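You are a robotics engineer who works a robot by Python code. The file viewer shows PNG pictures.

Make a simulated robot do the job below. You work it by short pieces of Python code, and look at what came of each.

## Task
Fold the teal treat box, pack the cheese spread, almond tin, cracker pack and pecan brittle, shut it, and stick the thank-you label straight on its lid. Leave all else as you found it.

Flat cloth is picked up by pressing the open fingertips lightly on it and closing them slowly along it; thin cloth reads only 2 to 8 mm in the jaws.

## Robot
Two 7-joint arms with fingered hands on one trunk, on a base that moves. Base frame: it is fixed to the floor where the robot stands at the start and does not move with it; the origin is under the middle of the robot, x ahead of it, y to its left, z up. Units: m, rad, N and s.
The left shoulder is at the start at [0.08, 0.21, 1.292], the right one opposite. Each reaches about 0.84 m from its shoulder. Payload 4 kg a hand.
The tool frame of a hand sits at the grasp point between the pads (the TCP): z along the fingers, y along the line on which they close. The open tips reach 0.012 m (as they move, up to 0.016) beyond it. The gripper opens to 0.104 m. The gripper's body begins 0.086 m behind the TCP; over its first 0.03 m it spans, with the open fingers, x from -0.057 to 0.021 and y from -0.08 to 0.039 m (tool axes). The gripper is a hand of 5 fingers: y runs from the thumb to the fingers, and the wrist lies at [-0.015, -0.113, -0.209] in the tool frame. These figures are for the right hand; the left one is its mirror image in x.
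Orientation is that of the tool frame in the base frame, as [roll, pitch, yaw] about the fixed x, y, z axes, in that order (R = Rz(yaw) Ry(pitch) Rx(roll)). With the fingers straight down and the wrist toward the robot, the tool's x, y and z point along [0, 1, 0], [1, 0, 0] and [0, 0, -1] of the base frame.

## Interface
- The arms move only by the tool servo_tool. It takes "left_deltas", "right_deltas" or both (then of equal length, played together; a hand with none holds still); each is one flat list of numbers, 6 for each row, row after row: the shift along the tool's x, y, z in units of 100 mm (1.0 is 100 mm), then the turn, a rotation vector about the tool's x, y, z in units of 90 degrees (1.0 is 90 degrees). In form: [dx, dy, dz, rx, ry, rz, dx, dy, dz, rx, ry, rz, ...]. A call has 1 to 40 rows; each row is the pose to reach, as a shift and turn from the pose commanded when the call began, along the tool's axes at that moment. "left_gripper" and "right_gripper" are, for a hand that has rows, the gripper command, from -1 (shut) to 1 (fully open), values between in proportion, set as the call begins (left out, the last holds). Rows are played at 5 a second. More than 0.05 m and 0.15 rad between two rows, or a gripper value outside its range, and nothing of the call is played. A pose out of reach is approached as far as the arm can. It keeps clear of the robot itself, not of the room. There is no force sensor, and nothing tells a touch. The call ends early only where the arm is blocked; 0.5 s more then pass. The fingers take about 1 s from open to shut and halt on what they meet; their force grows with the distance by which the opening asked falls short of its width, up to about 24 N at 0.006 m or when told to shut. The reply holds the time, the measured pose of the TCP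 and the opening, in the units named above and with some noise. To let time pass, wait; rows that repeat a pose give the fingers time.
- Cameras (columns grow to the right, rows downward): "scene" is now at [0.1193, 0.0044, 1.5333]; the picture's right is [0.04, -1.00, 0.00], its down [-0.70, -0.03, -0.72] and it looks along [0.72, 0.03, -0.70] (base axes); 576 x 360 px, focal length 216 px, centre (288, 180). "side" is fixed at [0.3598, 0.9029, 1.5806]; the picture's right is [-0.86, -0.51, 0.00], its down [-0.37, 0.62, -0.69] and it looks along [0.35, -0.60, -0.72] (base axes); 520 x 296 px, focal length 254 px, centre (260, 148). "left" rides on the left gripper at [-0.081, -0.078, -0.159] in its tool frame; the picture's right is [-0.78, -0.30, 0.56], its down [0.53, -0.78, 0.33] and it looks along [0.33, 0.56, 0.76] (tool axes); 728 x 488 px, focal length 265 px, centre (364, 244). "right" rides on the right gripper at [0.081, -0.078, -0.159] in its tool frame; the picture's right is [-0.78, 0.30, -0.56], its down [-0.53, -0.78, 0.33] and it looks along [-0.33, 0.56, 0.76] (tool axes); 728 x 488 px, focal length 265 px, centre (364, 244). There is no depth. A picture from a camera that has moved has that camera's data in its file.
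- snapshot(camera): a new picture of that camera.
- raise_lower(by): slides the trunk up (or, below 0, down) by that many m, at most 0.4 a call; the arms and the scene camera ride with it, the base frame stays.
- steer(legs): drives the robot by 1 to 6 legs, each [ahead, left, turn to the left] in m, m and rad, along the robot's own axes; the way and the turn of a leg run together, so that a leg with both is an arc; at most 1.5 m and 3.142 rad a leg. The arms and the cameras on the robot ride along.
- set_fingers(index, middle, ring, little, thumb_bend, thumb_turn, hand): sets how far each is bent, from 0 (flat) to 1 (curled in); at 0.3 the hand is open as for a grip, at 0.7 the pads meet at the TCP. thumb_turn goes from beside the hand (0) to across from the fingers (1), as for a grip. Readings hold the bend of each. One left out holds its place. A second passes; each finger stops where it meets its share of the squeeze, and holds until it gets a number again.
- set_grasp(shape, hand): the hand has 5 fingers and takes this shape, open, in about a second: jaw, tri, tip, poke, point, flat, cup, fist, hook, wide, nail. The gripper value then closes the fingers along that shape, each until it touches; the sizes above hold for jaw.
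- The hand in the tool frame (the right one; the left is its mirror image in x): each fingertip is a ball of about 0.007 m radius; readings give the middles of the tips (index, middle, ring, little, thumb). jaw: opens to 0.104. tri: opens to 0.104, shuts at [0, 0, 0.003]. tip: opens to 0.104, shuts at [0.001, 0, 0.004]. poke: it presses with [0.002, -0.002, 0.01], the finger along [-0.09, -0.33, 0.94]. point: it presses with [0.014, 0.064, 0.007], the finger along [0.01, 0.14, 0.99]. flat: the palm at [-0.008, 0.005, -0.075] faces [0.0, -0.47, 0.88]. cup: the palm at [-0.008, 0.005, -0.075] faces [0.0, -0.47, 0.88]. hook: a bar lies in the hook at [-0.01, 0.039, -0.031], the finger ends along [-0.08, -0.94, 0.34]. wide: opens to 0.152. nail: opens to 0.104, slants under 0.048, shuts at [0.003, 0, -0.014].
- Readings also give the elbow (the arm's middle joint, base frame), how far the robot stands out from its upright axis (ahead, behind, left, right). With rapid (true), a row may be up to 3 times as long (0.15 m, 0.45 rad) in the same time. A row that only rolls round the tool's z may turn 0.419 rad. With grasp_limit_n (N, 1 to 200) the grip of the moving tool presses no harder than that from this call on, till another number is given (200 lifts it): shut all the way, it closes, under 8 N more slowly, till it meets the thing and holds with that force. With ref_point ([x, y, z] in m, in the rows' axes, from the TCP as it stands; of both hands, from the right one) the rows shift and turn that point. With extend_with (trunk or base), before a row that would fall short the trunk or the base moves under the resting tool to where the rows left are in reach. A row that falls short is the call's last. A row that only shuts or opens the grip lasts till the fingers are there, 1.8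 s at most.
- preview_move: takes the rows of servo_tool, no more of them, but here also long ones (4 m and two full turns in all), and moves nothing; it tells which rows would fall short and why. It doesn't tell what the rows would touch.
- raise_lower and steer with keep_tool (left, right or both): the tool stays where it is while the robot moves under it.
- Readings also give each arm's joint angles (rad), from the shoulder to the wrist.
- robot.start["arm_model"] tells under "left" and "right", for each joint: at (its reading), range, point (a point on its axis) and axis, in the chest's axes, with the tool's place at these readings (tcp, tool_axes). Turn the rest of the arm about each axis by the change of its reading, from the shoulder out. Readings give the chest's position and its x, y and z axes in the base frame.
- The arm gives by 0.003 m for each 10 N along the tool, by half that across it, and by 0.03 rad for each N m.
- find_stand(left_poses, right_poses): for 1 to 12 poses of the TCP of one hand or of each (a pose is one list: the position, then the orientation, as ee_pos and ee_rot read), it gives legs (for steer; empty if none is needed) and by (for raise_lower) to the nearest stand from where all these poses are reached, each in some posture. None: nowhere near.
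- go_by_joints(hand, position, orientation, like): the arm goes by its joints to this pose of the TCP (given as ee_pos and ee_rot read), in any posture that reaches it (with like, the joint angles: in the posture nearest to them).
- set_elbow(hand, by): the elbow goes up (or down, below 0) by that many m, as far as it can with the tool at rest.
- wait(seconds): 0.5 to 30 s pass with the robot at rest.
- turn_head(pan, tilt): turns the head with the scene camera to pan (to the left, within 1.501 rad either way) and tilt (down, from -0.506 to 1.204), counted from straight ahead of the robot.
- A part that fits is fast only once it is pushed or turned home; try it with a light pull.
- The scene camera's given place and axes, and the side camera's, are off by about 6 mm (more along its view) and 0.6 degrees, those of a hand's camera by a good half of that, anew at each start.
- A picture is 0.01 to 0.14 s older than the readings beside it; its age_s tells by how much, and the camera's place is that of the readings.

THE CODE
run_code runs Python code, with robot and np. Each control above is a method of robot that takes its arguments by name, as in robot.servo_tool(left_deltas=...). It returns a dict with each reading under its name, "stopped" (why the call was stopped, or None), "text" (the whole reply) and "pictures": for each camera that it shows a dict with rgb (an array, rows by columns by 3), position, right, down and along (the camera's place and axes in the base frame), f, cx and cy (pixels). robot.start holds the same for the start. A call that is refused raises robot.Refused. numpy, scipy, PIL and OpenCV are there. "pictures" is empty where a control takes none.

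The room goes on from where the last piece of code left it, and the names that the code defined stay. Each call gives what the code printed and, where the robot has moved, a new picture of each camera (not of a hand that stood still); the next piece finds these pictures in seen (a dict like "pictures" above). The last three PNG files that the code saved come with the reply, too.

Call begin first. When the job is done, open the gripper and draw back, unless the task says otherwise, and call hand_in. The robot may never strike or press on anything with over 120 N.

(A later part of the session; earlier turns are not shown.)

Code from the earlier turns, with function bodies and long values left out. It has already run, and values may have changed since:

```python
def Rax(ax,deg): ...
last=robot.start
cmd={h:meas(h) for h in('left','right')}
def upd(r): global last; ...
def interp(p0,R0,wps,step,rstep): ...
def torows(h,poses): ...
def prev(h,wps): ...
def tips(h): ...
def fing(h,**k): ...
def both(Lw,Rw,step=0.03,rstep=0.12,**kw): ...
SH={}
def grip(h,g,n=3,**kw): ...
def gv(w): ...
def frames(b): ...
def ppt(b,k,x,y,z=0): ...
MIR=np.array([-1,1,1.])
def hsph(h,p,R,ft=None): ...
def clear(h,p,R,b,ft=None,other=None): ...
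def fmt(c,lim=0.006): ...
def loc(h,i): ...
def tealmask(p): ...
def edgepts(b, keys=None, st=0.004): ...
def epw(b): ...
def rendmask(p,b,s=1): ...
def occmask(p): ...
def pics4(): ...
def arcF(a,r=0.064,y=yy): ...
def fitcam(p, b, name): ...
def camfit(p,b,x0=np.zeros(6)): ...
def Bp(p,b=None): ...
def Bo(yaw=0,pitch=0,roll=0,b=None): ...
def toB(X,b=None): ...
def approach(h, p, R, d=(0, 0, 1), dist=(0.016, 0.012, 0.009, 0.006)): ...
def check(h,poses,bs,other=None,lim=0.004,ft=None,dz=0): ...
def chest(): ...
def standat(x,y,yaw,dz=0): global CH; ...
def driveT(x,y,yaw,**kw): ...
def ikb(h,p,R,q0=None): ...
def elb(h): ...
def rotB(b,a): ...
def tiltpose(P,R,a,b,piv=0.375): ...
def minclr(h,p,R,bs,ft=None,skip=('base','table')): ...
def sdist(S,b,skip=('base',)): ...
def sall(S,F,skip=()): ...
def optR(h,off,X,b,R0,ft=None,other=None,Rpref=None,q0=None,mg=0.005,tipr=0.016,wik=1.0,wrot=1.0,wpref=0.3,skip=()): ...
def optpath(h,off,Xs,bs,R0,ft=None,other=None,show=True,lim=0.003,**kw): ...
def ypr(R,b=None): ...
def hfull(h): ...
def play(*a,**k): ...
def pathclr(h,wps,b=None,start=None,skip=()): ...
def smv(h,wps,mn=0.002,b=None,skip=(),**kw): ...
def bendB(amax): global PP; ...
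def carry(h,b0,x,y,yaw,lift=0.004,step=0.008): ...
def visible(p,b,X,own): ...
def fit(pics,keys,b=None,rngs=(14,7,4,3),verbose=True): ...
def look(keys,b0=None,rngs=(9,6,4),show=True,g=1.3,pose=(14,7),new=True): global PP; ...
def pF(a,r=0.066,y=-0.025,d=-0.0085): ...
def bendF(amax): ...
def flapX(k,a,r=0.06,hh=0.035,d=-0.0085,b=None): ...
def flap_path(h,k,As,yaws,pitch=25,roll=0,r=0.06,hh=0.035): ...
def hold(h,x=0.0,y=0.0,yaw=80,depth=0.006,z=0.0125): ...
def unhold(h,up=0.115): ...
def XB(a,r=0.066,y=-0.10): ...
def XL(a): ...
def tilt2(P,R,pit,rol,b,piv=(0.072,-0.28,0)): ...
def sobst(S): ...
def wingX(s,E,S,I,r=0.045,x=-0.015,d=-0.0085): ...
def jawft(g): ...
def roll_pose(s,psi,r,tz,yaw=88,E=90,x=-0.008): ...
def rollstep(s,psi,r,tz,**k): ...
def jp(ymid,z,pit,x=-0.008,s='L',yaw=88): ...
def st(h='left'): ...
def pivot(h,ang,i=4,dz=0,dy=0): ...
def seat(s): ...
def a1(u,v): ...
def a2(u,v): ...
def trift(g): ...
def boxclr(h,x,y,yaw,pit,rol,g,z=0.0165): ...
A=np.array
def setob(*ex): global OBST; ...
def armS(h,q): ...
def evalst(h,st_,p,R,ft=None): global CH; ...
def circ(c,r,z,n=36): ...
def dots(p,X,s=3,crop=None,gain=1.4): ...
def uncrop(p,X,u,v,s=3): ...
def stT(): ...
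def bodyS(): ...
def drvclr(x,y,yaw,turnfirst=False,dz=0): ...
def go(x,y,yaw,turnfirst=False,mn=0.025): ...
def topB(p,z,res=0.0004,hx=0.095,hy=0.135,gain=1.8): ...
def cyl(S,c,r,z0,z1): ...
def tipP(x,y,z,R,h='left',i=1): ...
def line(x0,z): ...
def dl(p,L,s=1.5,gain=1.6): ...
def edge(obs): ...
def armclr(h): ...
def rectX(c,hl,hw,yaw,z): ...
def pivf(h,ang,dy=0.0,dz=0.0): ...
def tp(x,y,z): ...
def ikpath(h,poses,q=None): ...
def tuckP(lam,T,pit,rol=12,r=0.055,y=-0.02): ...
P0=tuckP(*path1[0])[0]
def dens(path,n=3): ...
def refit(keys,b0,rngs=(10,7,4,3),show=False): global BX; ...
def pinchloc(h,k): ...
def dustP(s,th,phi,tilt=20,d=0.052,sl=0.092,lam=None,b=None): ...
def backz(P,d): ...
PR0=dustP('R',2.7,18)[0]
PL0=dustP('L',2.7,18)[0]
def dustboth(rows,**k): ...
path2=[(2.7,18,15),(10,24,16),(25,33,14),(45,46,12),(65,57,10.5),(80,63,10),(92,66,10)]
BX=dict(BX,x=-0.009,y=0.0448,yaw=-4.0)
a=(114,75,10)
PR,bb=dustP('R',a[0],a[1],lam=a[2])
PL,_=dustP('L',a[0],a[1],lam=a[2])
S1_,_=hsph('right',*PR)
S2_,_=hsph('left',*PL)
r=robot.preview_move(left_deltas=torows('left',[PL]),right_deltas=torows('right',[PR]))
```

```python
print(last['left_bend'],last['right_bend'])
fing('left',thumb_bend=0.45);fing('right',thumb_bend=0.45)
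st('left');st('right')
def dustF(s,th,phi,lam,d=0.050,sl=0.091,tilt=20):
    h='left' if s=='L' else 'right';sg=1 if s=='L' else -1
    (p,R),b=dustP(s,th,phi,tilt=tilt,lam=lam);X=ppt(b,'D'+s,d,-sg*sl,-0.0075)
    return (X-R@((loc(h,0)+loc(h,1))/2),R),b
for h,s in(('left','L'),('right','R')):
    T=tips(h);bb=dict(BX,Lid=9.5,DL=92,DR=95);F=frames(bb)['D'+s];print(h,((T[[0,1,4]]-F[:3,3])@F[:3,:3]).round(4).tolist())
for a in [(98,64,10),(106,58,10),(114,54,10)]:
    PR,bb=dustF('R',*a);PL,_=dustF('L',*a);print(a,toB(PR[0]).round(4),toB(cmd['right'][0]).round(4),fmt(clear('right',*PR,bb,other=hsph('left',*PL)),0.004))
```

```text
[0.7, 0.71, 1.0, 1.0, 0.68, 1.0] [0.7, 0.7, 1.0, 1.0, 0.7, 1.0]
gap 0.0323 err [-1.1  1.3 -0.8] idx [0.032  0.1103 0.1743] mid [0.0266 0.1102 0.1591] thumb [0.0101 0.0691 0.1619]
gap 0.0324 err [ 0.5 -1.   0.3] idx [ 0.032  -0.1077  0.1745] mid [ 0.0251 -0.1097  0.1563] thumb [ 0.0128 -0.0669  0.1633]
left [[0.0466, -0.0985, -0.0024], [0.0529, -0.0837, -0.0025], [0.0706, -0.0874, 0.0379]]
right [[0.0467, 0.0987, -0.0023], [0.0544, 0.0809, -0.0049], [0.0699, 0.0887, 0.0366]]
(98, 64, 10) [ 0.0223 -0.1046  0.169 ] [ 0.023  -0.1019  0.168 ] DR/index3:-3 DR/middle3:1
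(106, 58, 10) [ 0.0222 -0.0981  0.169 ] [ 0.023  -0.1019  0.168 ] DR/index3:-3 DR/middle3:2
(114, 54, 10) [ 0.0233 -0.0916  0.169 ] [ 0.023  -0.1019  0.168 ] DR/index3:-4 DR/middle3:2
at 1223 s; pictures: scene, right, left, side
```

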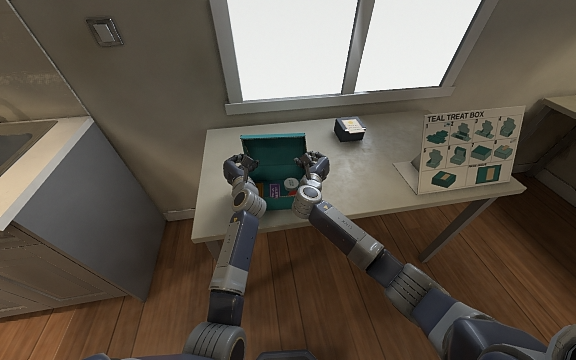

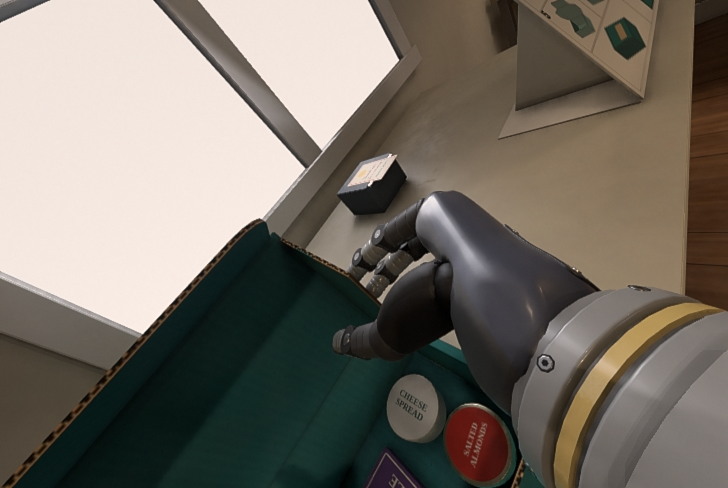

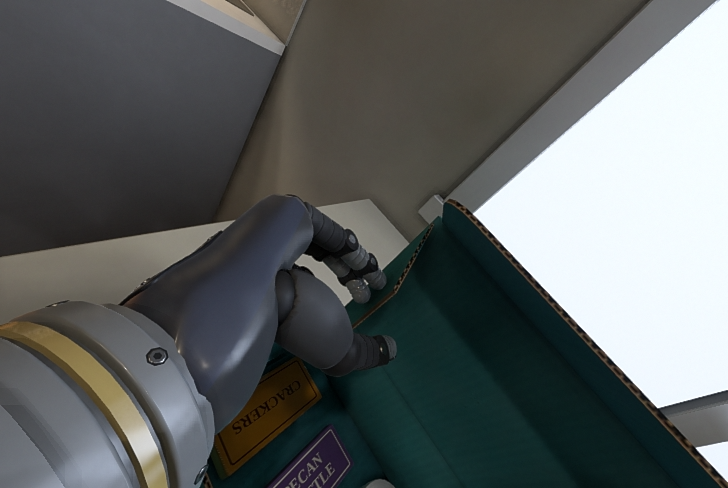

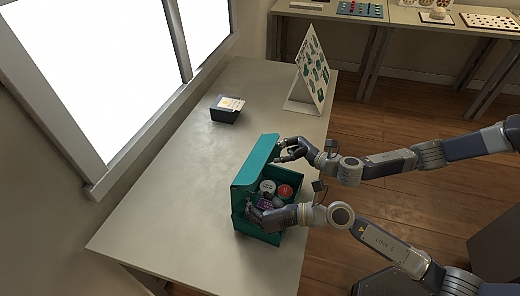

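```python
b=look(['Lid','DL','DR'],dict(DL=99,DR=99,Lid=9.5),rngs=(9,6,4),pose=None,show=False)
def dustFb(rows):
    L=[dustF('L',*a)[0] for a in rows];R_=[dustF('R',*a)[0] for a in rows]
    play(L+[L[-1]],R_+[R_[-1]],quiet=True);st('left');st('right')
dustFb(dens([(101,68,10),(104,62,10),(109,56,10)],3))
b=look(['Lid','DL','DR'],dict(DL=109,DR=109,Lid=9.5),rngs=(9,6,4),pose=None)
```

```text
fit x=-7.2(1.5) y=55.1(1.0) yaw=-3.3(0.6) Lid=10.1(0.3) DL=99.4(1.8) DR=91.4(1.5) n [65, 54, 197, 384] med 0.22
gap 0.032 err [-3.5  0.9  0.2] idx [0.0277 0.1003 0.174 ] mid [0.0217 0.1005 0.1583] thumb [-0.0018  0.0645  0.1608]
gap 0.0329 err [ 0.3 -0.4 -0.8] idx [ 0.0321 -0.1002  0.1756] mid [ 0.0258 -0.1025  0.1563] thumb [ 0.0046 -0.0634  0.1626]
fit x=-10.2(0.8) y=53.7(0.8) yaw=-3.5(0.4) Lid=8.8(0.2) DL=122.6(1.0) DR=100.5(0.9) n [145, 82, 285, 410] med 0.31
at 1224 s; pictures: scene, right, left, side, b.png
```

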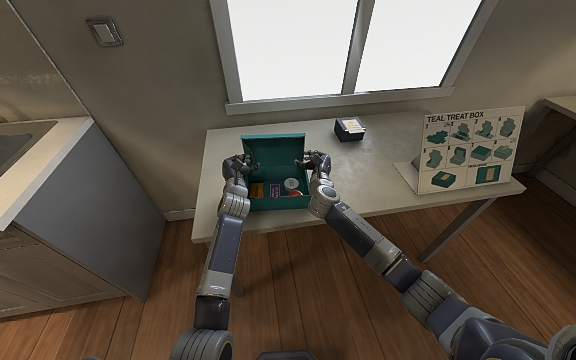

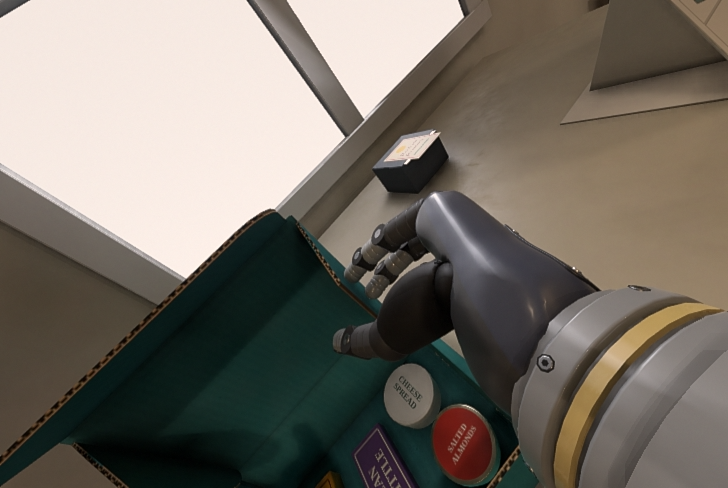

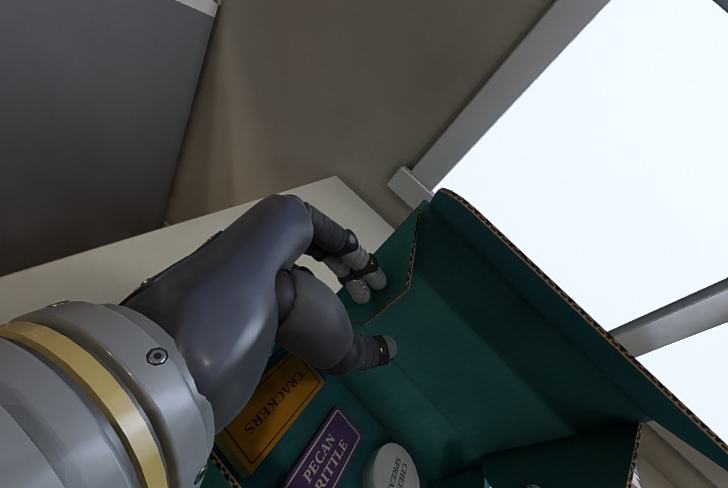

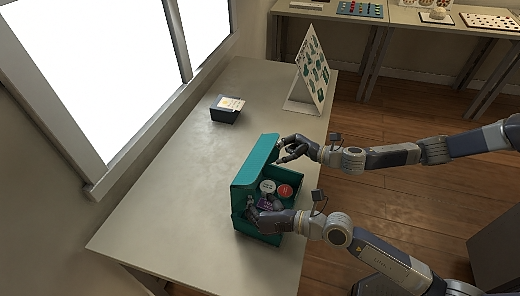

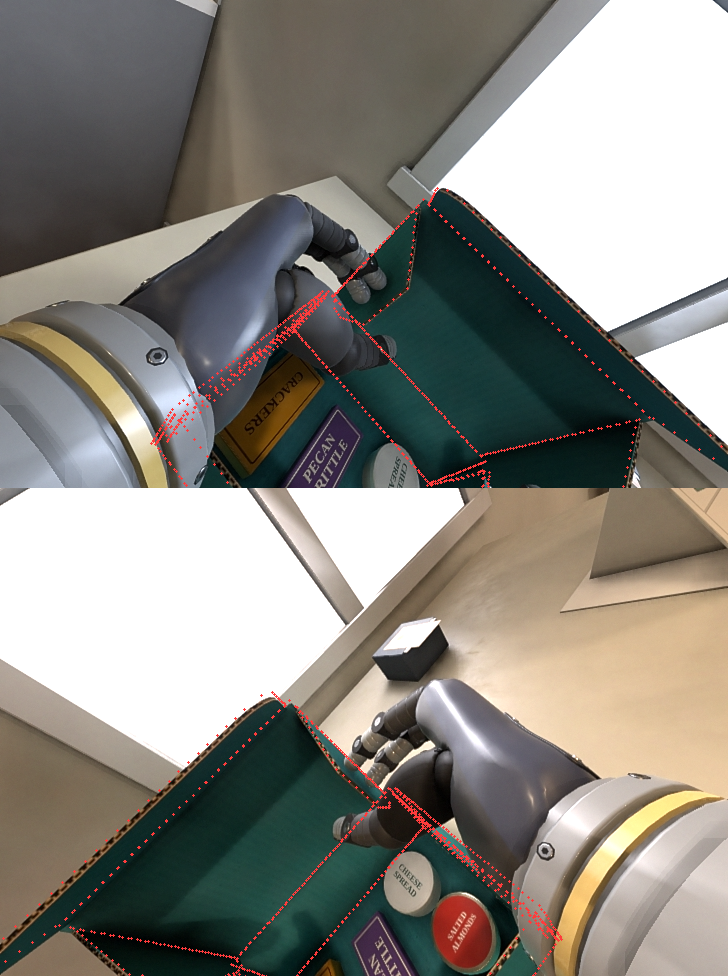

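```python
BX=dict(b)
Ry=Rax([0,0,1],BX['yaw'])
KL,KR=cmd['left'],cmd['right']
L=[(KL[0]+Ry@[0.0,t*0.042,0],KL[1]) for t in np.linspace(0.1,1,10)];R_=[(KR[0]+Ry@[0.008*t*t,-t*0.046,0],KR[1]) for t in np.linspace(0.1,1,10)]
bb=dict(BX,DL=86,DR=64)
print(fmt(clear('left',*L[-1],bb),0.01),'|',fmt(clear('right',*R_[-1],bb),0.01))
play(L+[L[-1]],R_+[R_[-1]],quiet=True)
b=look(['Lid','DL','DR'],dict(DL=88,DR=66,Lid=10),rngs=(14,9,6,4),pose=None)
```

```text
| 
fit x=-8.8(1.0) y=54.8(0.5) yaw=-4.9(0.5) Lid=11.0(0.2) DL=84.1(0.6) DR=69.1(0.7) n [117, 128, 451, 356] med 0.36
at 1227 s; pictures: scene, right, left, side, b.png
```

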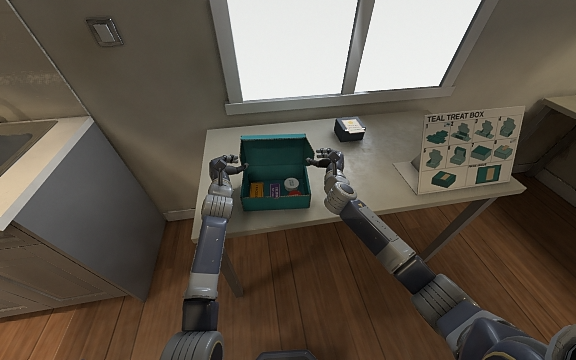

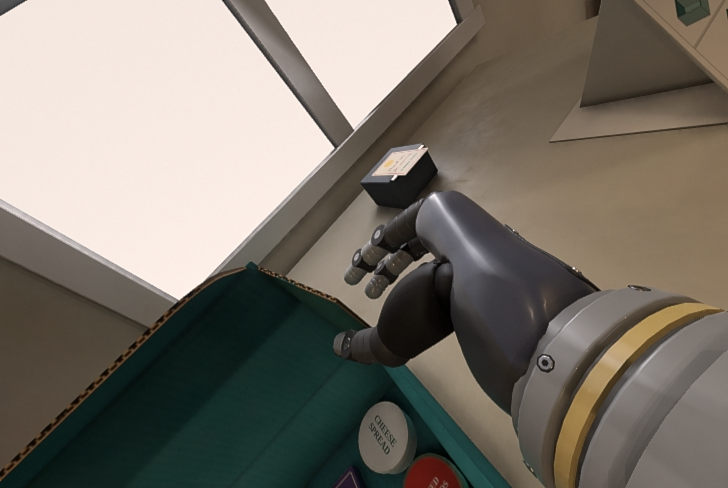

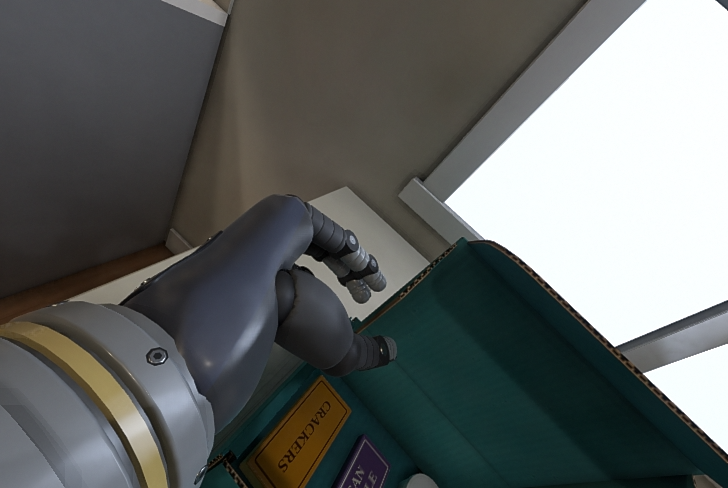

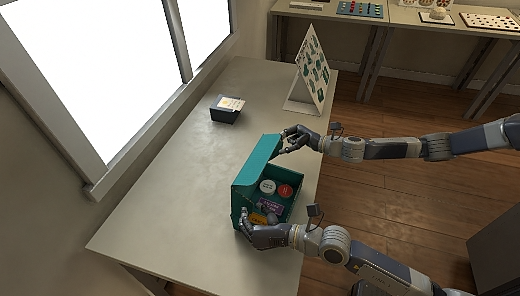

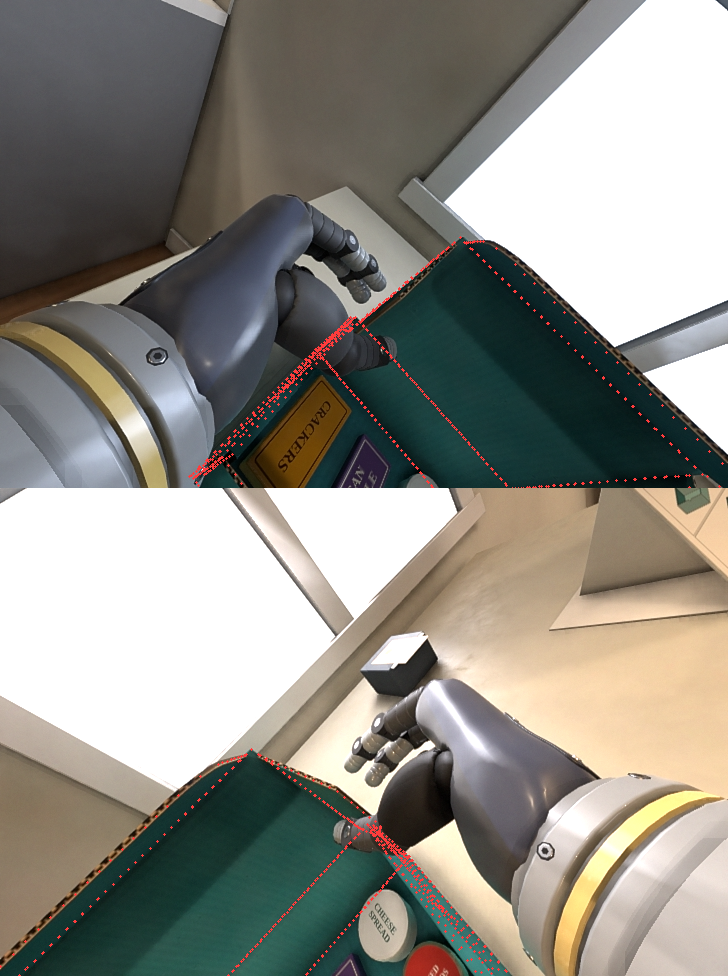

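```python
BX=dict(b,yaw=-4.4)
def dustF2(rows):
    L=[dustF('L',a[0],a[2],a[3],d=0.047)[0] for a in rows];R_=[dustF('R',a[1],a[2],a[3],d=0.047)[0] for a in rows]
    for P_,Q_ in zip(L[-1:],R_[-1:]):
        S1_,_=hsph('left',*P_);S2_,_=hsph('right',*Q_);dm=(np.linalg.norm(S1_[:,None,:3]-S2_[None,:,:3],axis=2)-S1_[:,None,3]-S2_[None,:,3]).min()
        bb=dict(BX,DL=rows[-1][0],DR=rows[-1][1],Lid=rows[-1][3]);print('hands %.3f'%dm,fmt(clear('left',*P_,bb),0.004),'|',fmt(clear('right',*Q_,bb),0.004))
        if dm<0.015: raise RuntimeError('hands')
    L=interp(*cmd['left'],L[:1],0.005,0.05)+L[1:];R_=interp(*cmd['right'],R_[:1],0.005,0.05)+R_[1:]
    n=max(len(L),len(R_));L=[L[0]]*(n-len(L))+L;R_=[R_[0]]*(n-len(R_))+R_
    play(L+[L[-1]],R_+[R_[-1]],quiet=True);st('left');st('right')
rows=[(76,61,54,11)]+dens([(76,61,54,11),(96,81,52,11),(116,101,48,11),(118,112,46,11)],5)
dustF2(rows)
b=look(['Lid','DL','DR'],dict(DL=118,DR=112,Lid=10),rngs=(12,8,5,3),pose=None)
```

```text
hands 0.112 DL/index3:-3 DL/middle3:2 | DR/index3:-4 DR/middle3:3
gap 0.0316 err [-1.6  0.8 -0.7] idx [0.0327 0.0939 0.1731] mid [0.0278 0.0959 0.1573] thumb [-0.0022  0.0636  0.1585]
gap 0.0356 err [ 0.4  0.4 -1.3] idx [ 0.0348 -0.0968  0.1734] mid [ 0.0288 -0.1008  0.1548] thumb [-0.0022 -0.0646  0.16  ]
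fit x=-8.5(0.6) y=57.8(0.5) yaw=-4.8(0.3) Lid=10.3(0.2) DL=125.0(0.6) DR=116.1(0.8) n [171, 185, 345, 324] med 0.32
at 1231 s; pictures: scene, right, left, side, b.png
```

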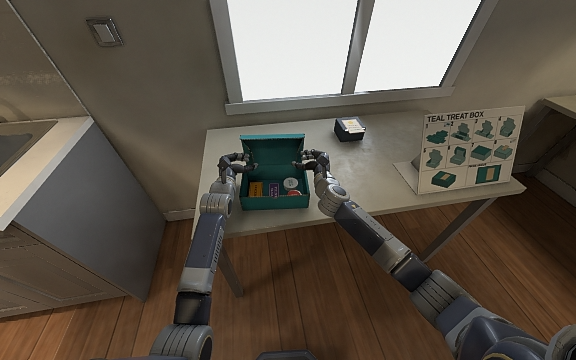

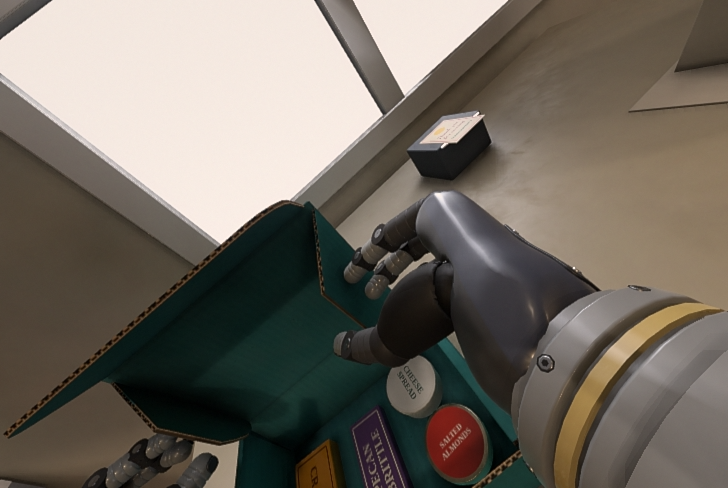

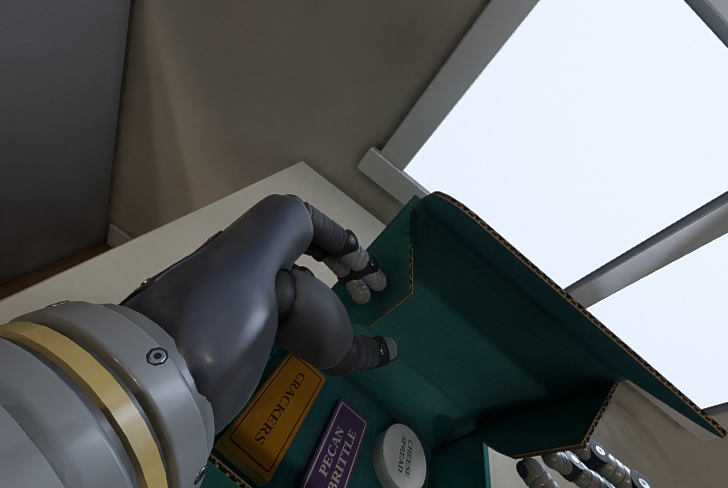

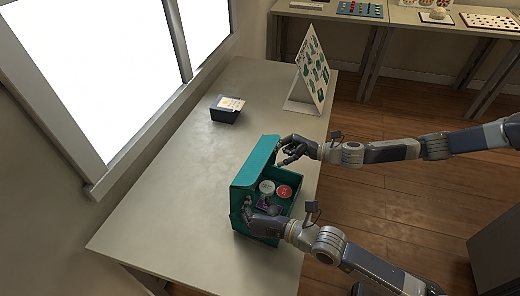

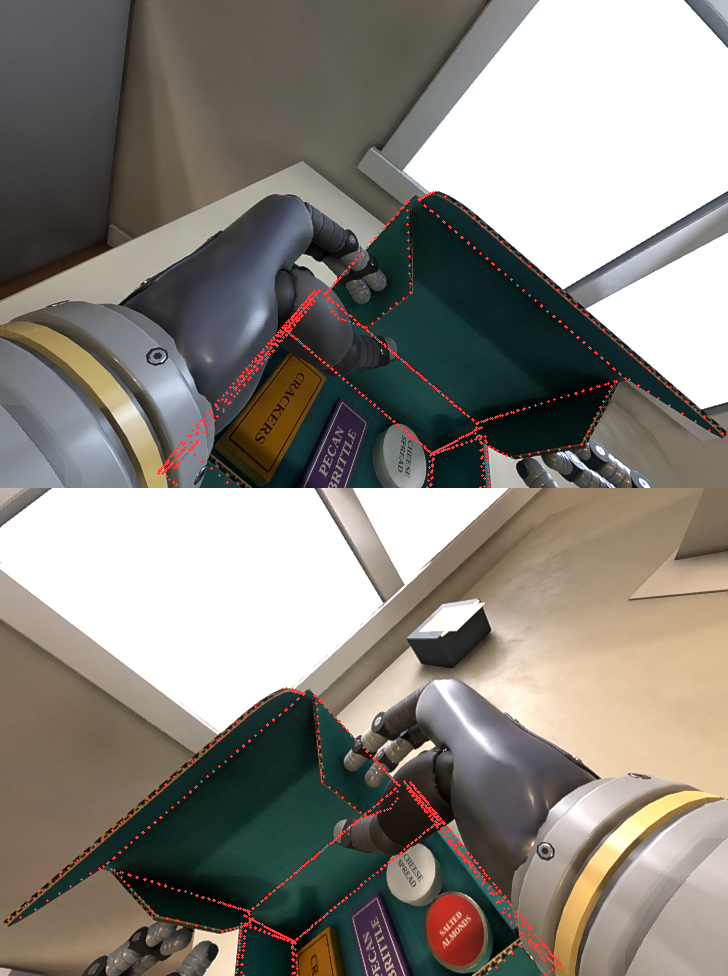

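```python
cl,cr=118,112
for k in range(3):
    dl=np.clip(127-b['DL'],-1,2)*0.5;dr=np.clip(127-b['DR'],0,6)
    if dr<1.2: break
    cl+=dl;cr+=dr
    dustF2([(cl,cr,45,11)]*2)
    b=look(['Lid','DL','DR'],dict(b,DR=b['DR']+dr),rngs=(8,5,3),pose=None,show=False)
```

```text
hands 0.108 DL/index3:-3 DL/middle3:2 | DR/index3:-4 DR/middle3:3
gap 0.0315 err [-2.8  0.6 -1.3] idx [0.0316 0.0927 0.1722] mid [0.0268 0.0947 0.1564] thumb [-0.0038  0.0628  0.1577]
gap 0.0349 err [ 0.3 -0.6 -0.3] idx [ 0.0341 -0.0917  0.1745] mid [ 0.0292 -0.0967  0.156 ] thumb [-0.0025 -0.0611  0.1612]
fit x=-5.7(0.6) y=59.9(0.4) yaw=-4.8(0.3) Lid=10.1(0.2) DL=124.7(0.6) DR=117.9(0.6) n [190, 147, 378, 336] med 0.34
hands 0.103 DL/index3:-3 DL/middle3:2 | DR/index3:-5 DR/middle3:3
gap 0.0314 err [-2.1  0.3 -0.6] idx [0.0329 0.0907 0.1722] mid [0.0278 0.0937 0.1571] thumb [-0.0028  0.0618  0.1584]
gap 0.0349 err [ 0.6 -0.3 -1.3] idx [ 0.0368 -0.0872  0.1737] mid [ 0.0318 -0.0922  0.1552] thumb [ 0.0001 -0.0566  0.1604]
fit x=-2.2(0.9) y=60.2(0.7) yaw=-4.2(0.3) Lid=9.4(0.2) DL=125.2(0.8) DR=119.4(0.9) n [194, 193, 354, 353] med 0.44
hands 0.098 DL/index3:-4 DL/middle3:2 | DR/index3:-5 DR/middle3:3
gap 0.0314 err [-2.5  0.6 -0.7] idx [0.0327 0.0907 0.1725] mid [0.0276 0.0937 0.1574] thumb [-0.003   0.0618  0.1587]
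gap 0.0349 err [0.1 0.  0.4] idx [ 0.0386 -0.0825  0.1756] mid [ 0.0336 -0.0875  0.1571] thumb [ 0.0019 -0.0519  0.1623]
fit x=-0.3(0.8) y=61.3(0.7) yaw=-4.0(0.3) Lid=9.1(0.2) DL=125.1(0.7) DR=121.8(0.8) n [198, 182, 355, 358] med 0.42
at 1233 s; pictures: scene, right, side
```

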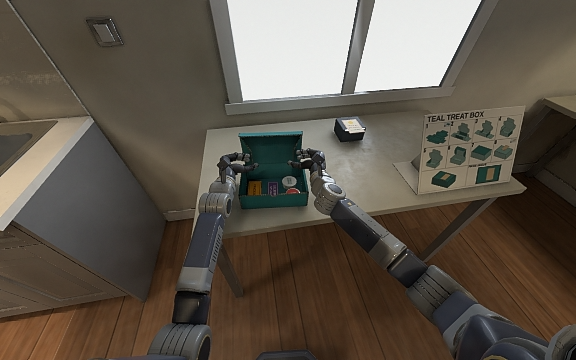

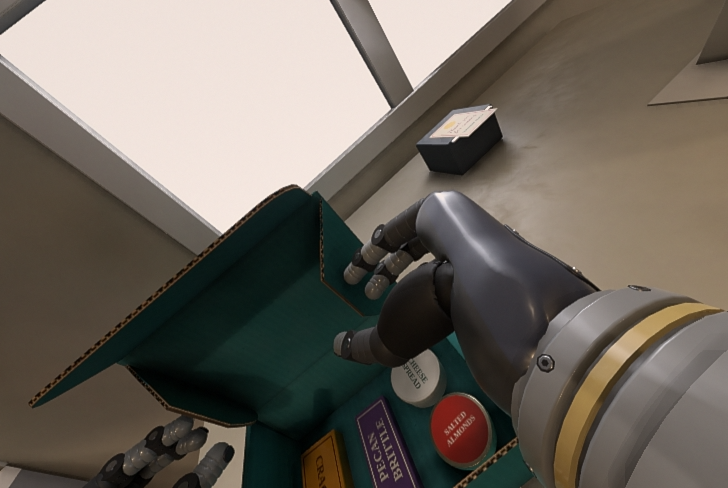

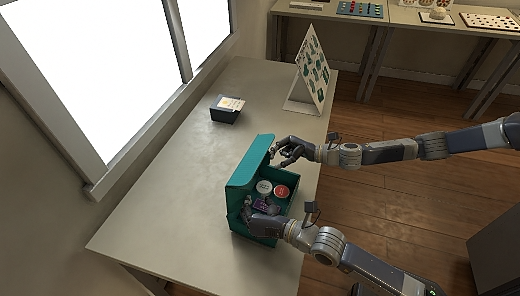

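```python
BX=dict(b);Ry=Rax([0,0,1],BX['yaw'])
KL,KR=cmd['left'],cmd['right']
ts=np.linspace(0.07,1,14)
L=[(KL[0]+Ry@[-0.010*t,t*0.045,0],KL[1]) for t in ts];R_=[(KR[0]+Ry@[-0.012*t,-t*0.045,0],KR[1]) for t in ts]
bb=dict(BX,DL=86,DR=85)
print(fmt(clear('left',*L[-1],bb),0.01),'|',fmt(clear('right',*R_[-1],bb),0.01))
play(L+[L[-1]],R_+[R_[-1]],quiet=True)
b=look(['Lid','DL','DR'],dict(DL=87,DR=85,Lid=10),rngs=(12,8,5,3),pose=None,show=False);BX=dict(b)
wl=[(cmd['left'][0]+Ry@[-0.05,0.01,0],KL[1]),(Bp((-0.08,0.21,0.19)),Bo(-60,35,0))];wr=[(cmd['right'][0]+Ry@[-0.05,-0.01,0],KR[1]),(Bp((-0.08,-0.21,0.19)),Bo(60,35,0))]
print(pathclr('left',wl),pathclr('right',wr))
smv('left',wl,step=0.02,quiet=True);smv('right',wr,step=0.02,quiet=True,hold=1);print(elb('left'),elb('right'))
refit(['Lid','DL','DR','T','B','F'],{},rngs=(6,4,3),show=True);
```

```text
DL/index3:6 DL/middle3:8 | 
fit x=1.2(0.6) y=61.0(0.3) yaw=-4.0(0.2) Lid=10.1(0.2) DL=95.8(0.6) DR=87.1(0.5) n [227, 243, 513, 420] med 0.39
(np.float64(0.019529476097386207), (0, 37, 'index3', 'box'), np.float64(0.19015243850504202)) (np.float64(0.013501157014837298), (0, 37, 'index3', 'box'), np.float64(0.18967679281072938))
[-0.425   0.415   0.1929] [-0.5003 -0.3647  0.309 ]
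fit x=4.0(0.3) y=61.4(0.3) yaw=-3.8(0.2) Lid=8.4(2.1) DL=95.1(2.0) DR=87.7(2.3) T=62.8(1.2) B=85.7(1.3) F=88.6(0.6) n [477, 495, 607, 510] med 0.38
at 1244 s; pictures: scene, right, left, side, b.png
```

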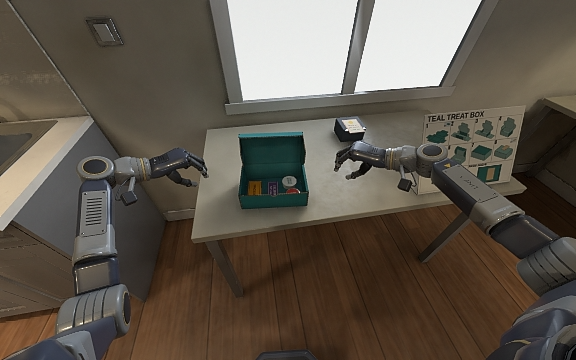

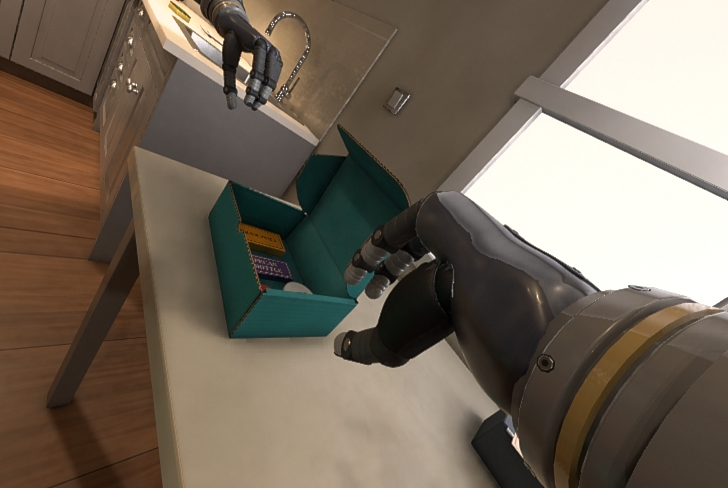

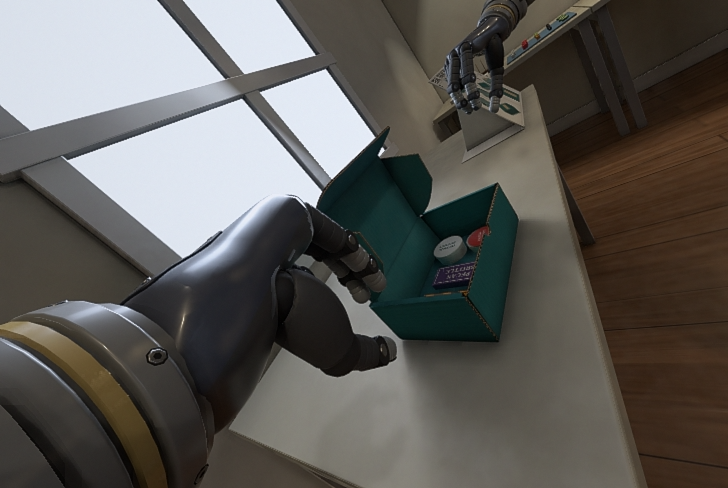

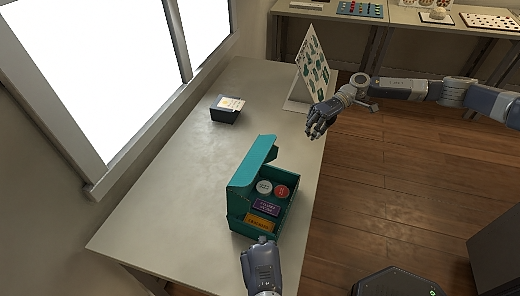

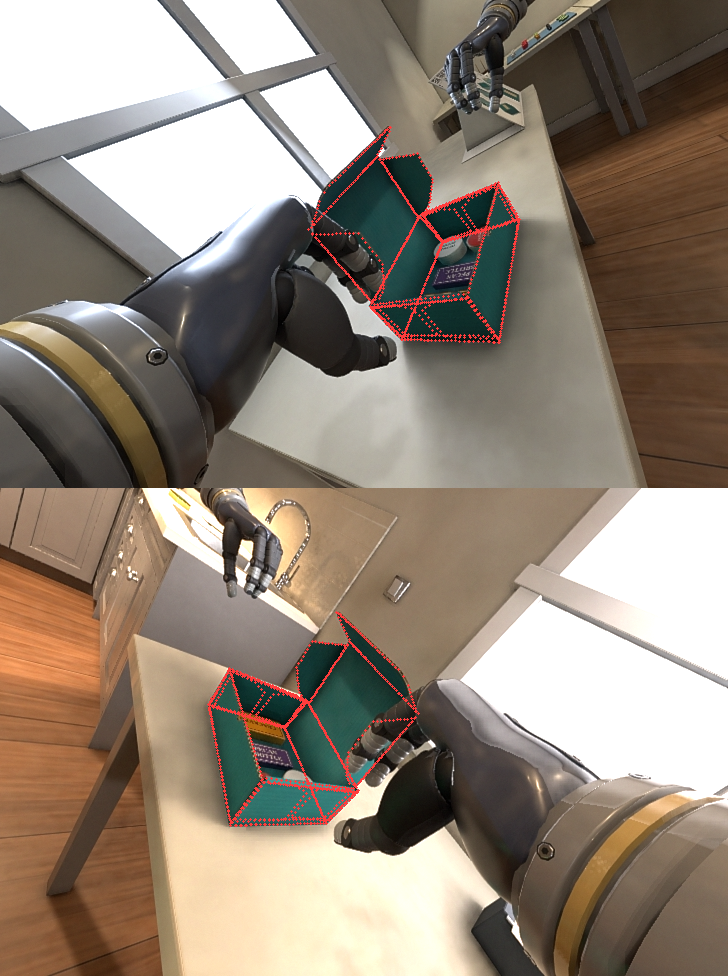

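```python
BX=dict(BX,x=0.003,y=0.0613,yaw=-3.9,DL=95.5,DR=87.3,B=85.5,Lid=8.6)
FLAT=A(SH['flat'][1]);print(FLAT)
def boxst(lam,T,B=None):
    B=B if B is not None else min(89.7,85.5+max(0,lam-4)*0.6)
    return dict(BX,B=B,Lid=lam+90-B,T=T)
def pushP(lam,T,pit,yaw=25,r=0.043,y=0.02,off=0.0083):
    bb=boxst(lam,T);X=ppt(bb,'T',r,y,-off);R=Bo(yaw,pit,0)
    return (X-R@FLAT[1],R),bb
path3=[(4,63,-32),(12,70,-28),(22,77,-20),(34,83,-12),(44,90,-6),(51,98,-2),(56,105,0),(63,105,2),(71,101,4)]
def stopP(yaw,pit,rol,g=0.05,y=0.02,z=0.06):
    R=Bo(yaw,pit,rol);ft=trift(g)*MIR;T_=ft[[0,1,4]]@(Rax([0,0,1],-BX['yaw'])@R).T
    p=A([0.0775+0.0078-T_[:,0].min(),y-(T_[0,1]+T_[2,1])/2,z-T_[0,2]]);return (Bp(p),R),T_+p
for yaw,pit,rol,g in [(-84,0,0,0.05),(-83,15,0,0.05),(-82,25,0,0.04),(-82,25,-10,0.04)]:
    SP,T_=stopP(yaw,pit,rol,g)
    print((yaw,pit,rol),T_.round(3).tolist(),'wrist',toB(SP[0]+SP[1]@[0.015,-0.113,-0.209]).round(2))
    for lam,T in ((22,77),(34,83),(56,105)): print('    ',lam,fmt(clear('left',*SP,boxst(lam,T),ft=trift(g)),0.008))
SP,_=stopP(-83,15,0,0.05)
for sx,sy,yw,dz in [(-0.60,0.16,-25,-0.05),(-0.62,0.2,-30,-0.05),(-0.58,0.2,-30,-0.02),(-0.58,0.25,-35,-0.05)]:
    c=Bp((sx,sy,0));standat(c[0],c[1],BX['yaw']+yw,dz);print(sx,sy,yw,dz,'L',ikpath('left',[SP]))
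    for r in ikpath('right',[pushP(*a)[0] for a in path3])[::2]: print('     ',r)
CH=None
for a in path3:
    P_,bb=pushP(*a);print(a,fmt(clear('right',*P_,bb,ft=FLAT,other=hsph('left',*SP,trift(0.05))),0.005))
```

```text
[[ 0.01    0.0917 -0.0191]
 [-0.0107  0.1058 -0.0196]
 [-0.0334  0.0983 -0.0241]
 [-0.0543  0.0745 -0.0365]
 [ 0.0406  0.0558 -0.0468]]
(-84, 0, 0) [[0.085, -0.013, 0.06], [0.103, -0.011, 0.06], [0.086, 0.053, 0.062]] wrist [0.09 0.13 0.27]
     22 T/cam:-10 B/thumb3:-2 B/thumb2:-2 Lid/thumb3:-2 Lid/thumb2:-2 Lid/cam:0 B/index3:0 B/index2:1 Lid/index2:1 Lid/index3:1
     34 B/thumb3:-2 B/thumb2:-2 Lid/thumb3:-2 Lid/thumb2:-2 B/index3:0 B/index2:1 T/cam:1 Lid/cam:1 Lid/index2:1 Lid/index3:1
     56 B/thumb3:-2 B/thumb2:-2 Lid/thumb3:-2 Lid/thumb2:-2 B/index3:0 B/index2:1 Lid/index3:1 Lid/index2:1
(-83, 15, 0) [[0.085, -0.012, 0.06], [0.102, -0.01, 0.06], [0.086, 0.052, 0.045]] wrist [0.08 0.18 0.23]
     22 B/thumb2:-6 Lid/thumb2:-6 B/thumb3:-4 Lid/thumb1:-2 B/index3:0 B/index2:0 Lid/index2:0 Lid/index3:0 DL/cam:2 B/thumb1:3 T/cam:6 Lid/palm:7
     34 B/thumb2:-6 Lid/thumb2:-6 B/thumb3:-4 Lid/cam:-3 DL/cam:-3 Lid/thumb1:-0 B/index3:0 B/index2:0 Lid/index2:0 Lid/index3:0 T/cam:2 B/thumb1:3
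     56 B/thumb2:-6 Lid/thumb2:-6 B/thumb3:-4 B/index3:0 B/index2:0 Lid/index2:0 Lid/index3:0 Lid/thumb1:2 B/thumb1:3
(-82, 25, 0) [[0.085, -0.006, 0.06], [0.102, -0.003, 0.06], [0.086, 0.046, 0.038]] wrist [0.08 0.21 0.19]
     22 B/thumb2:-9 B/thumb1:-9 Lid/thumb2:-9 Lid/thumb1:-9 B/thumb3:-4 Lid/palm:-2 DL/palm:-1 B/index2:0 B/index3:0 Lid/index2:0 Lid/index3:0 Lid/wrist:5 DL/wrist:5 Lid/index1:8
     34 B/thumb2:-9 B/thumb1:-9 Lid/thumb2:-9 Lid/thumb1:-9 B/thumb3:-4 B/index2:0 B/index3:0 Lid/index2:0 Lid/index3:0 Lid/palm:8
     56 B/thumb2:-9 B/thumb1:-9 Lid/thumb2:-9 Lid/thumb1:-9 B/thumb3:-4 B/index2:0 B/index3:0 Lid/index3:0 Lid/index2:0
(-82, 25, -10) [[0.085, -0.005, 0.06], [0.102, -0.004, 0.057], [0.086, 0.045, 0.037]] wrist [0.12 0.21 0.19]
     22 B/thumb3:-0 B/thumb2:-0 B/index3:0 B/thumb1:1 Lid/thumb2:1 Lid/thumb1:1 B/index2:3 Lid/index3:3 Lid/index2:3
     34 B/thumb3:-0 B/thumb2:-0 B/index3:0 B/thumb1:1 Lid/thumb2:1 Lid/thumb1:1 B/index2:3 Lid/index3:3 Lid/index2:3
     56 B/thumb3:-0 B/thumb2:-0 B/index3:0 B/thumb1:1 Lid/thumb2:1 Lid/thumb1:1 B/index2:3 Lid/index3:3 Lid/index2:3
-0.6 0.16 -25 -0.05 L [(np.float64(0.0), np.float64(0.32), 0.58, [-0.17, 0.36, 0.27])]
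      (np.float64(0.0), np.float64(0.07), 0.59, [-0.33, -0.02, 0.49])
      (np.float64(0.036), np.float64(0.0), 0.47, [-0.4, -0.08, 0.61])
      (np.float64(0.161), np.float64(0.0), 0.38, [-0.4, -0.05, 0.62])
      (np.float64(0.0), np.float64(0.91), 0.38, [-0.49, -0.2, 0.31])
      (np.float64(0.0), np.float64(0.92), 0.38, [-0.55, -0.13, 0.2])
-0.62 0.2 -30 -0.05 L [(np.float64(0.0), np.float64(0.1), 0.6, [-0.17, 0.36, 0.3])]
      (np.float64(0.236), np.float64(0.0), 0.6, [-0.36, 0.09, 0.52])
      (np.float64(0.0), np.float64(0.5), 0.51, [-0.41, -0.09, 0.4])
      (np.float64(0.0), np.float64(0.81), 0.42, [-0.5, -0.14, 0.32])
      (np.float64(0.0), np.float64(0.99), 0.42, [-0.53, -0.13, 0.28])
      (np.float64(0.0), np.float64(1.08), 0.42, [-0.57, -0.1, 0.23])
-0.58 0.2 -30 -0.02 L [(np.float64(0.0), np.float64(0.45), 0.57, [-0.16, 0.38, 0.27])]
      (np.float64(0.0), np.float64(0.1), 0.58, [-0.33, -0.01, 0.51])
      (np.float64(0.027), np.float64(0.0), 0.47, [-0.4, -0.07, 0.61])
      (np.float64(0.13), np.float64(0.0), 0.39, [-0.4, -0.05, 0.63])
      (np.float64(0.0), np.float64(0.83), 0.39, [-0.51, -0.17, 0.35])
      (np.float64(0.0), np.float64(1.0), 0.4, [-0.58, -0.08, 0.22])
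-0.58 0.25 -35 -0.05 L [(np.float64(0.0), np.float64(0.57), 0.56, [-0.15, 0.41, 0.24])]
      (np.float64(0.084), np.float64(0.0), 0.6, [-0.34, 0.09, 0.49])
      (np.float64(0.024), np.float64(0.0), 0.5, [-0.43, -0.08, 0.46])
      (np.float64(0.0), np.float64(0.1), 0.41, [-0.5, -0.03, 0.23])
      (np.float64(0.0), np.float64(0.24), 0.41, [-0.54, 0.0, 0.19])
      (np.float64(0.0), np.float64(0.38), 0.41, [-0.57, 0.03, 0.17])
(4, 63, -32) T/index3:-1 T/middle3:0
(12, 70, -28) T/middle3:0 T/index3:3
(22, 77, -20) T/middle3:0
(34, 83, -12) T/middle3:0 T/ring3:4
(44, 90, -6) T/middle3:0 T/ring3:2
(51, 98, -2) T/ring3:-0 T/middle3:-0
(56, 105, 0) T/ring3:-1 T/middle3:-0
(63, 105, 2) T/ring3:-2 T/middle3:-0
(71, 101, 4) T/ring3:-2 F/middle3:-0 T/middle3:0 F/ring3:4
at 1244 s; pictures: none, as the robot has not moved
```

```python
FT=trift(0.06)
def pushP(lam,T,pit,rol=8,r=0.043,y=0.02,off=0.0080):
    bb=boxst(lam,T);X=ppt(bb,'T',r,y,-off);R=Bo(0,pit,rol)
    return (X-R@((FT[0]+FT[1])/2),R),bb
path3=[(4,63,22),(12,70,25),(22,77,31),(34,83,38),(44,90,45),(51,98,50),(56,105,54),(63,105,56),(71,101,58)]
SP,T_=stopP(-82,22,-9,0.04,y=0.03)
for lam,T in ((4,63),(22,77),(34,83),(56,105)): print('    ',lam,fmt(clear('left',*SP,boxst(lam,T),ft=trift(0.04)),0.008))
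for sx,sy,yw,dz in [(-0.57,0.17,-25,-0.073),(-0.59,0.2,-30,-0.073),(-0.56,0.12,-20,-0.073)]:
    c=Bp((sx,sy,0));standat(c[0],c[1],BX['yaw']+yw,dz);print(sx,sy,yw,dz,'L',ikpath('left',[SP]))
    for r in ikpath('right',[pushP(*a)[0] for a in path3])[::2]: print('     ',r)
CH=None
for a in path3:
    P_,bb=pushP(*a);print(a,fmt(clear('right',*P_,bb,ft=FT,other=hsph('left',*SP,trift(0.04))),0.011))
```

```text
4 Lid/palm:-6 DL/palm:-6 B/thumb2:-6 Lid/thumb2:-5 Lid/thumb1:-5 B/thumb1:-5 B/thumb3:-4 B/index3:-4 B/index2:-3 Lid/index2:-3 Lid/index3:-3 Lid/index1:2 Lid/wrist:4 DL/wrist:4 DL/thumb1:5 DL/thumb2:6
     22 B/thumb3:-1 B/thumb2:-1 B/index3:0 Lid/thumb2:0 B/thumb1:0 Lid/thumb1:0 B/index2:3 Lid/index3:3 Lid/index2:3
     34 B/thumb3:-1 B/thumb2:-1 B/index3:0 Lid/thumb2:0 B/thumb1:0 Lid/thumb1:0 B/index2:3 Lid/index3:3 Lid/index2:3
     56 B/thumb3:-1 B/thumb2:-1 B/index3:0 Lid/thumb2:0 B/thumb1:0 Lid/thumb1:0 B/index2:3 Lid/index3:3 Lid/index2:3
-0.57 0.17 -25 -0.073 L [(np.float64(0.0), np.float64(0.38), 0.58, [-0.15, 0.38, 0.24])]
      (np.float64(0.0), np.float64(0.74), 0.41, [-0.39, -0.17, 0.37])
      (np.float64(0.0), np.float64(0.78), 0.35, [-0.46, -0.14, 0.22])
      (np.float64(0.0), np.float64(0.79), 0.35, [-0.6, -0.01, 0.12])
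      (np.float64(0.0), np.float64(0.65), 0.39, [-0.6, -0.07, 0.14])
      (np.float64(0.0), np.float64(0.52), 0.43, [-0.56, -0.11, 0.16])
-0.59 0.2 -30 -0.073 L [(np.float64(0.0), np.float64(0.25), 0.59, [-0.14, 0.38, 0.25])]
      (np.float64(0.0), np.float64(0.7), 0.45, [-0.42, -0.13, 0.39])
      (np.float64(0.0), np.float64(0.93), 0.38, [-0.49, -0.11, 0.24])
      (np.float64(0.0), np.float64(0.92), 0.38, [-0.6, -0.02, 0.14])
      (np.float64(0.0), np.float64(1.11), 0.42, [-0.62, 0.06, 0.12])
      (np.float64(0.0), np.float64(1.22), 0.46, [-0.63, 0.07, 0.12])
-0.56 0.12 -20 -0.073 L [(np.float64(0.0), np.float64(0.4), 0.58, [-0.15, 0.36, 0.24])]
      (np.float64(0.0), np.float64(0.77), 0.39, [-0.34, -0.2, 0.37])
      (np.float64(0.0), np.float64(0.7), 0.33, [-0.42, -0.17, 0.21])
      (np.float64(0.0), np.float64(0.71), 0.33, [-0.56, -0.1, 0.13])
      (np.float64(0.0), np.float64(0.51), 0.38, [-0.55, -0.14, 0.15])
      (np.float64(0.0), np.float64(0.43), 0.42, [-0.53, -0.15, 0.16])
(4, 63, 22) T/middle3:-1 T/index3:1
(12, 70, 25) T/middle3:-1 T/index3:1
(22, 77, 31) T/middle3:-2 T/index3:1
(34, 83, 38) T/middle3:-2 T/index3:1
(44, 90, 45) T/middle3:-2 T/index3:1
(51, 98, 50) T/middle3:-2 T/index3:1 T/middle2:9
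(56, 105, 54) T/middle3:-2 T/index3:1 T/middle2:7
(63, 105, 56) T/middle3:-2 T/index3:1 T/middle2:6
(71, 101, 58) T/middle3:-2 F/middle3:-1 F/index3:0 T/index3:1 T/middle2:5
at 1244 s; pictures: none, as the robot has not moved
```

```python
grip('left',gv(0.04),n=3);grip('right',gv(0.06),n=3)
smv('right',[(Bp((-0.10,-0.16,0.27)),Bo(30,30,0))],step=0.025,quiet=True)
smv('left',[(Bp((-0.13,0.22,0.22)),Bo(-50,30,0))],step=0.025,quiet=True)
c=Bp((-0.585,0.19,0))
print(drvclr(c[0],c[1],BX['yaw']-28,True),drvclr(c[0],c[1],BX['yaw']-28,False))
print(stT(),c)
```

```text
(-0.007, (array([ -0.57,   0.28, -31.9 ]), array([0.04, 0.16, 0.25, 0.01]))) (-0.022, (array([-0.57,  0.29, -4.95]), array([0.01, 0.1 , 0.27, 0.04])))
(np.float64(-0.6835261414650319), np.float64(0.10113092626710507), np.float64(-4.952872694534779)) [-0.5677  0.2906  0.    ]
at 1252 s; pictures: scene, right, left, side
```

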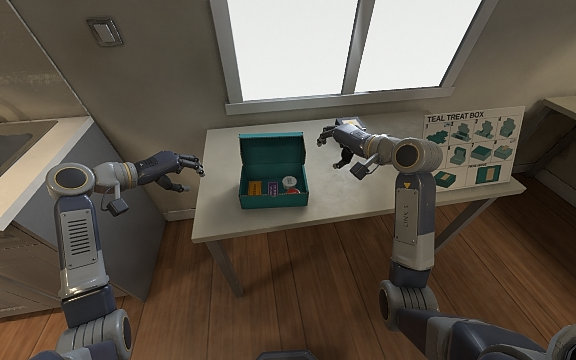

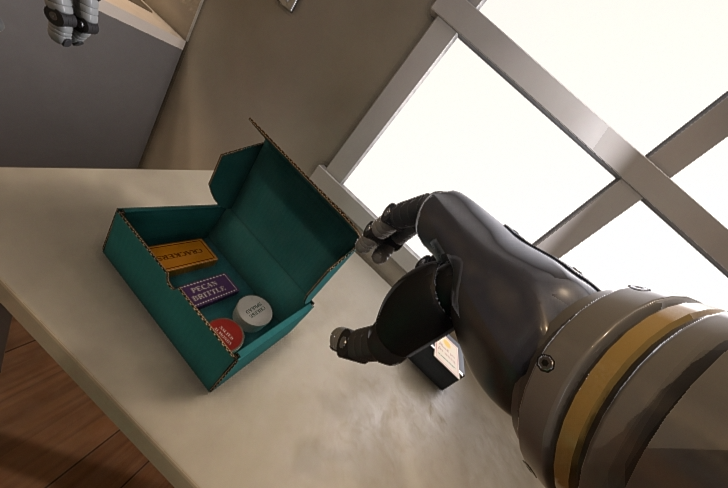

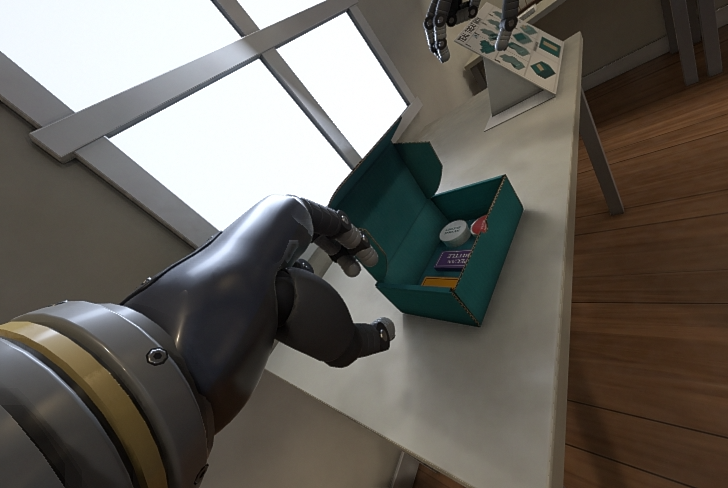

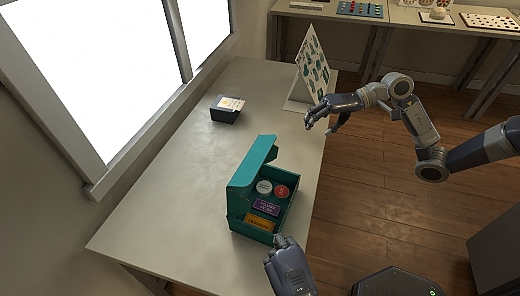

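```python
smv('left',[(Bp((-0.15,0.36,0.22)),Bo(-40,30,0))],step=0.025,quiet=True)
go(c[0],c[1],BX['yaw']-28,turnfirst=True,mn=0.04)
upd(robot.turn_head(pan=0.2,tilt=0.85))
def pushP(lam,T,pit,rol=2,r=0.043,y=0.02,off=0.0080):
    bb=boxst(lam,T);X=ppt(bb,'T',r,y,-off);R=Bo(0,pit,rol)
    return (X-R@((loc('right',0)+loc('right',1))/2),R),bb
P0=pushP(*path3[0])[0]
wr=[(Bp((-0.09,-0.08,0.30)),Bo(0,25,0)),(P0[0]+[-0.01,0,0.04],P0[1])]
SP,T_=stopP(-82,22,-9,0.04,y=0.03)
wl=[(Bp((0.02,0.26,0.16)),Bo(-70,22,0)),(Bp((0.125,0.20,0.09)),SP[1])]
print(pathclr('right',wr),pathclr('left',wl));prev('right',wr+[pushP(*a)[0] for a in path3]);prev('left',wl+[(SP[0]+[0.03,0,0],SP[1]),SP])
smv('right',wr,step=0.025,quiet=True);smv('left',wl,step=0.025,quiet=True,hold=1);print(elb('left'),elb('right'))
refit(['Lid','DL','DR','T','B'],{},rngs=(6,4,3),show=True);
```

```text
drive clearance (0.005, (array([ -0.65,   0.15, -31.9 ]), array([0.01, 0.16, 0.26, 0.01])))
Traceback (most recent call last):
  File "code185", line 2, in <module>
    go(c[0],c[1],BX['yaw']-28,turnfirst=True,mn=0.04)
    ~~^^^^^^^^^^^^^^^^^^^^^^^^^^^^^^^^^^^^^^^^^^^^^^^
  File "code135", line 25, in go
    if c[0]<mn: raise RuntimeError('drive too near')
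                ^^^^^^^^^^^^^^^^^^^^^^^^^^^^^^^^^^^^
RuntimeError: drive too near
at 1255 s; pictures: scene, left, side
```

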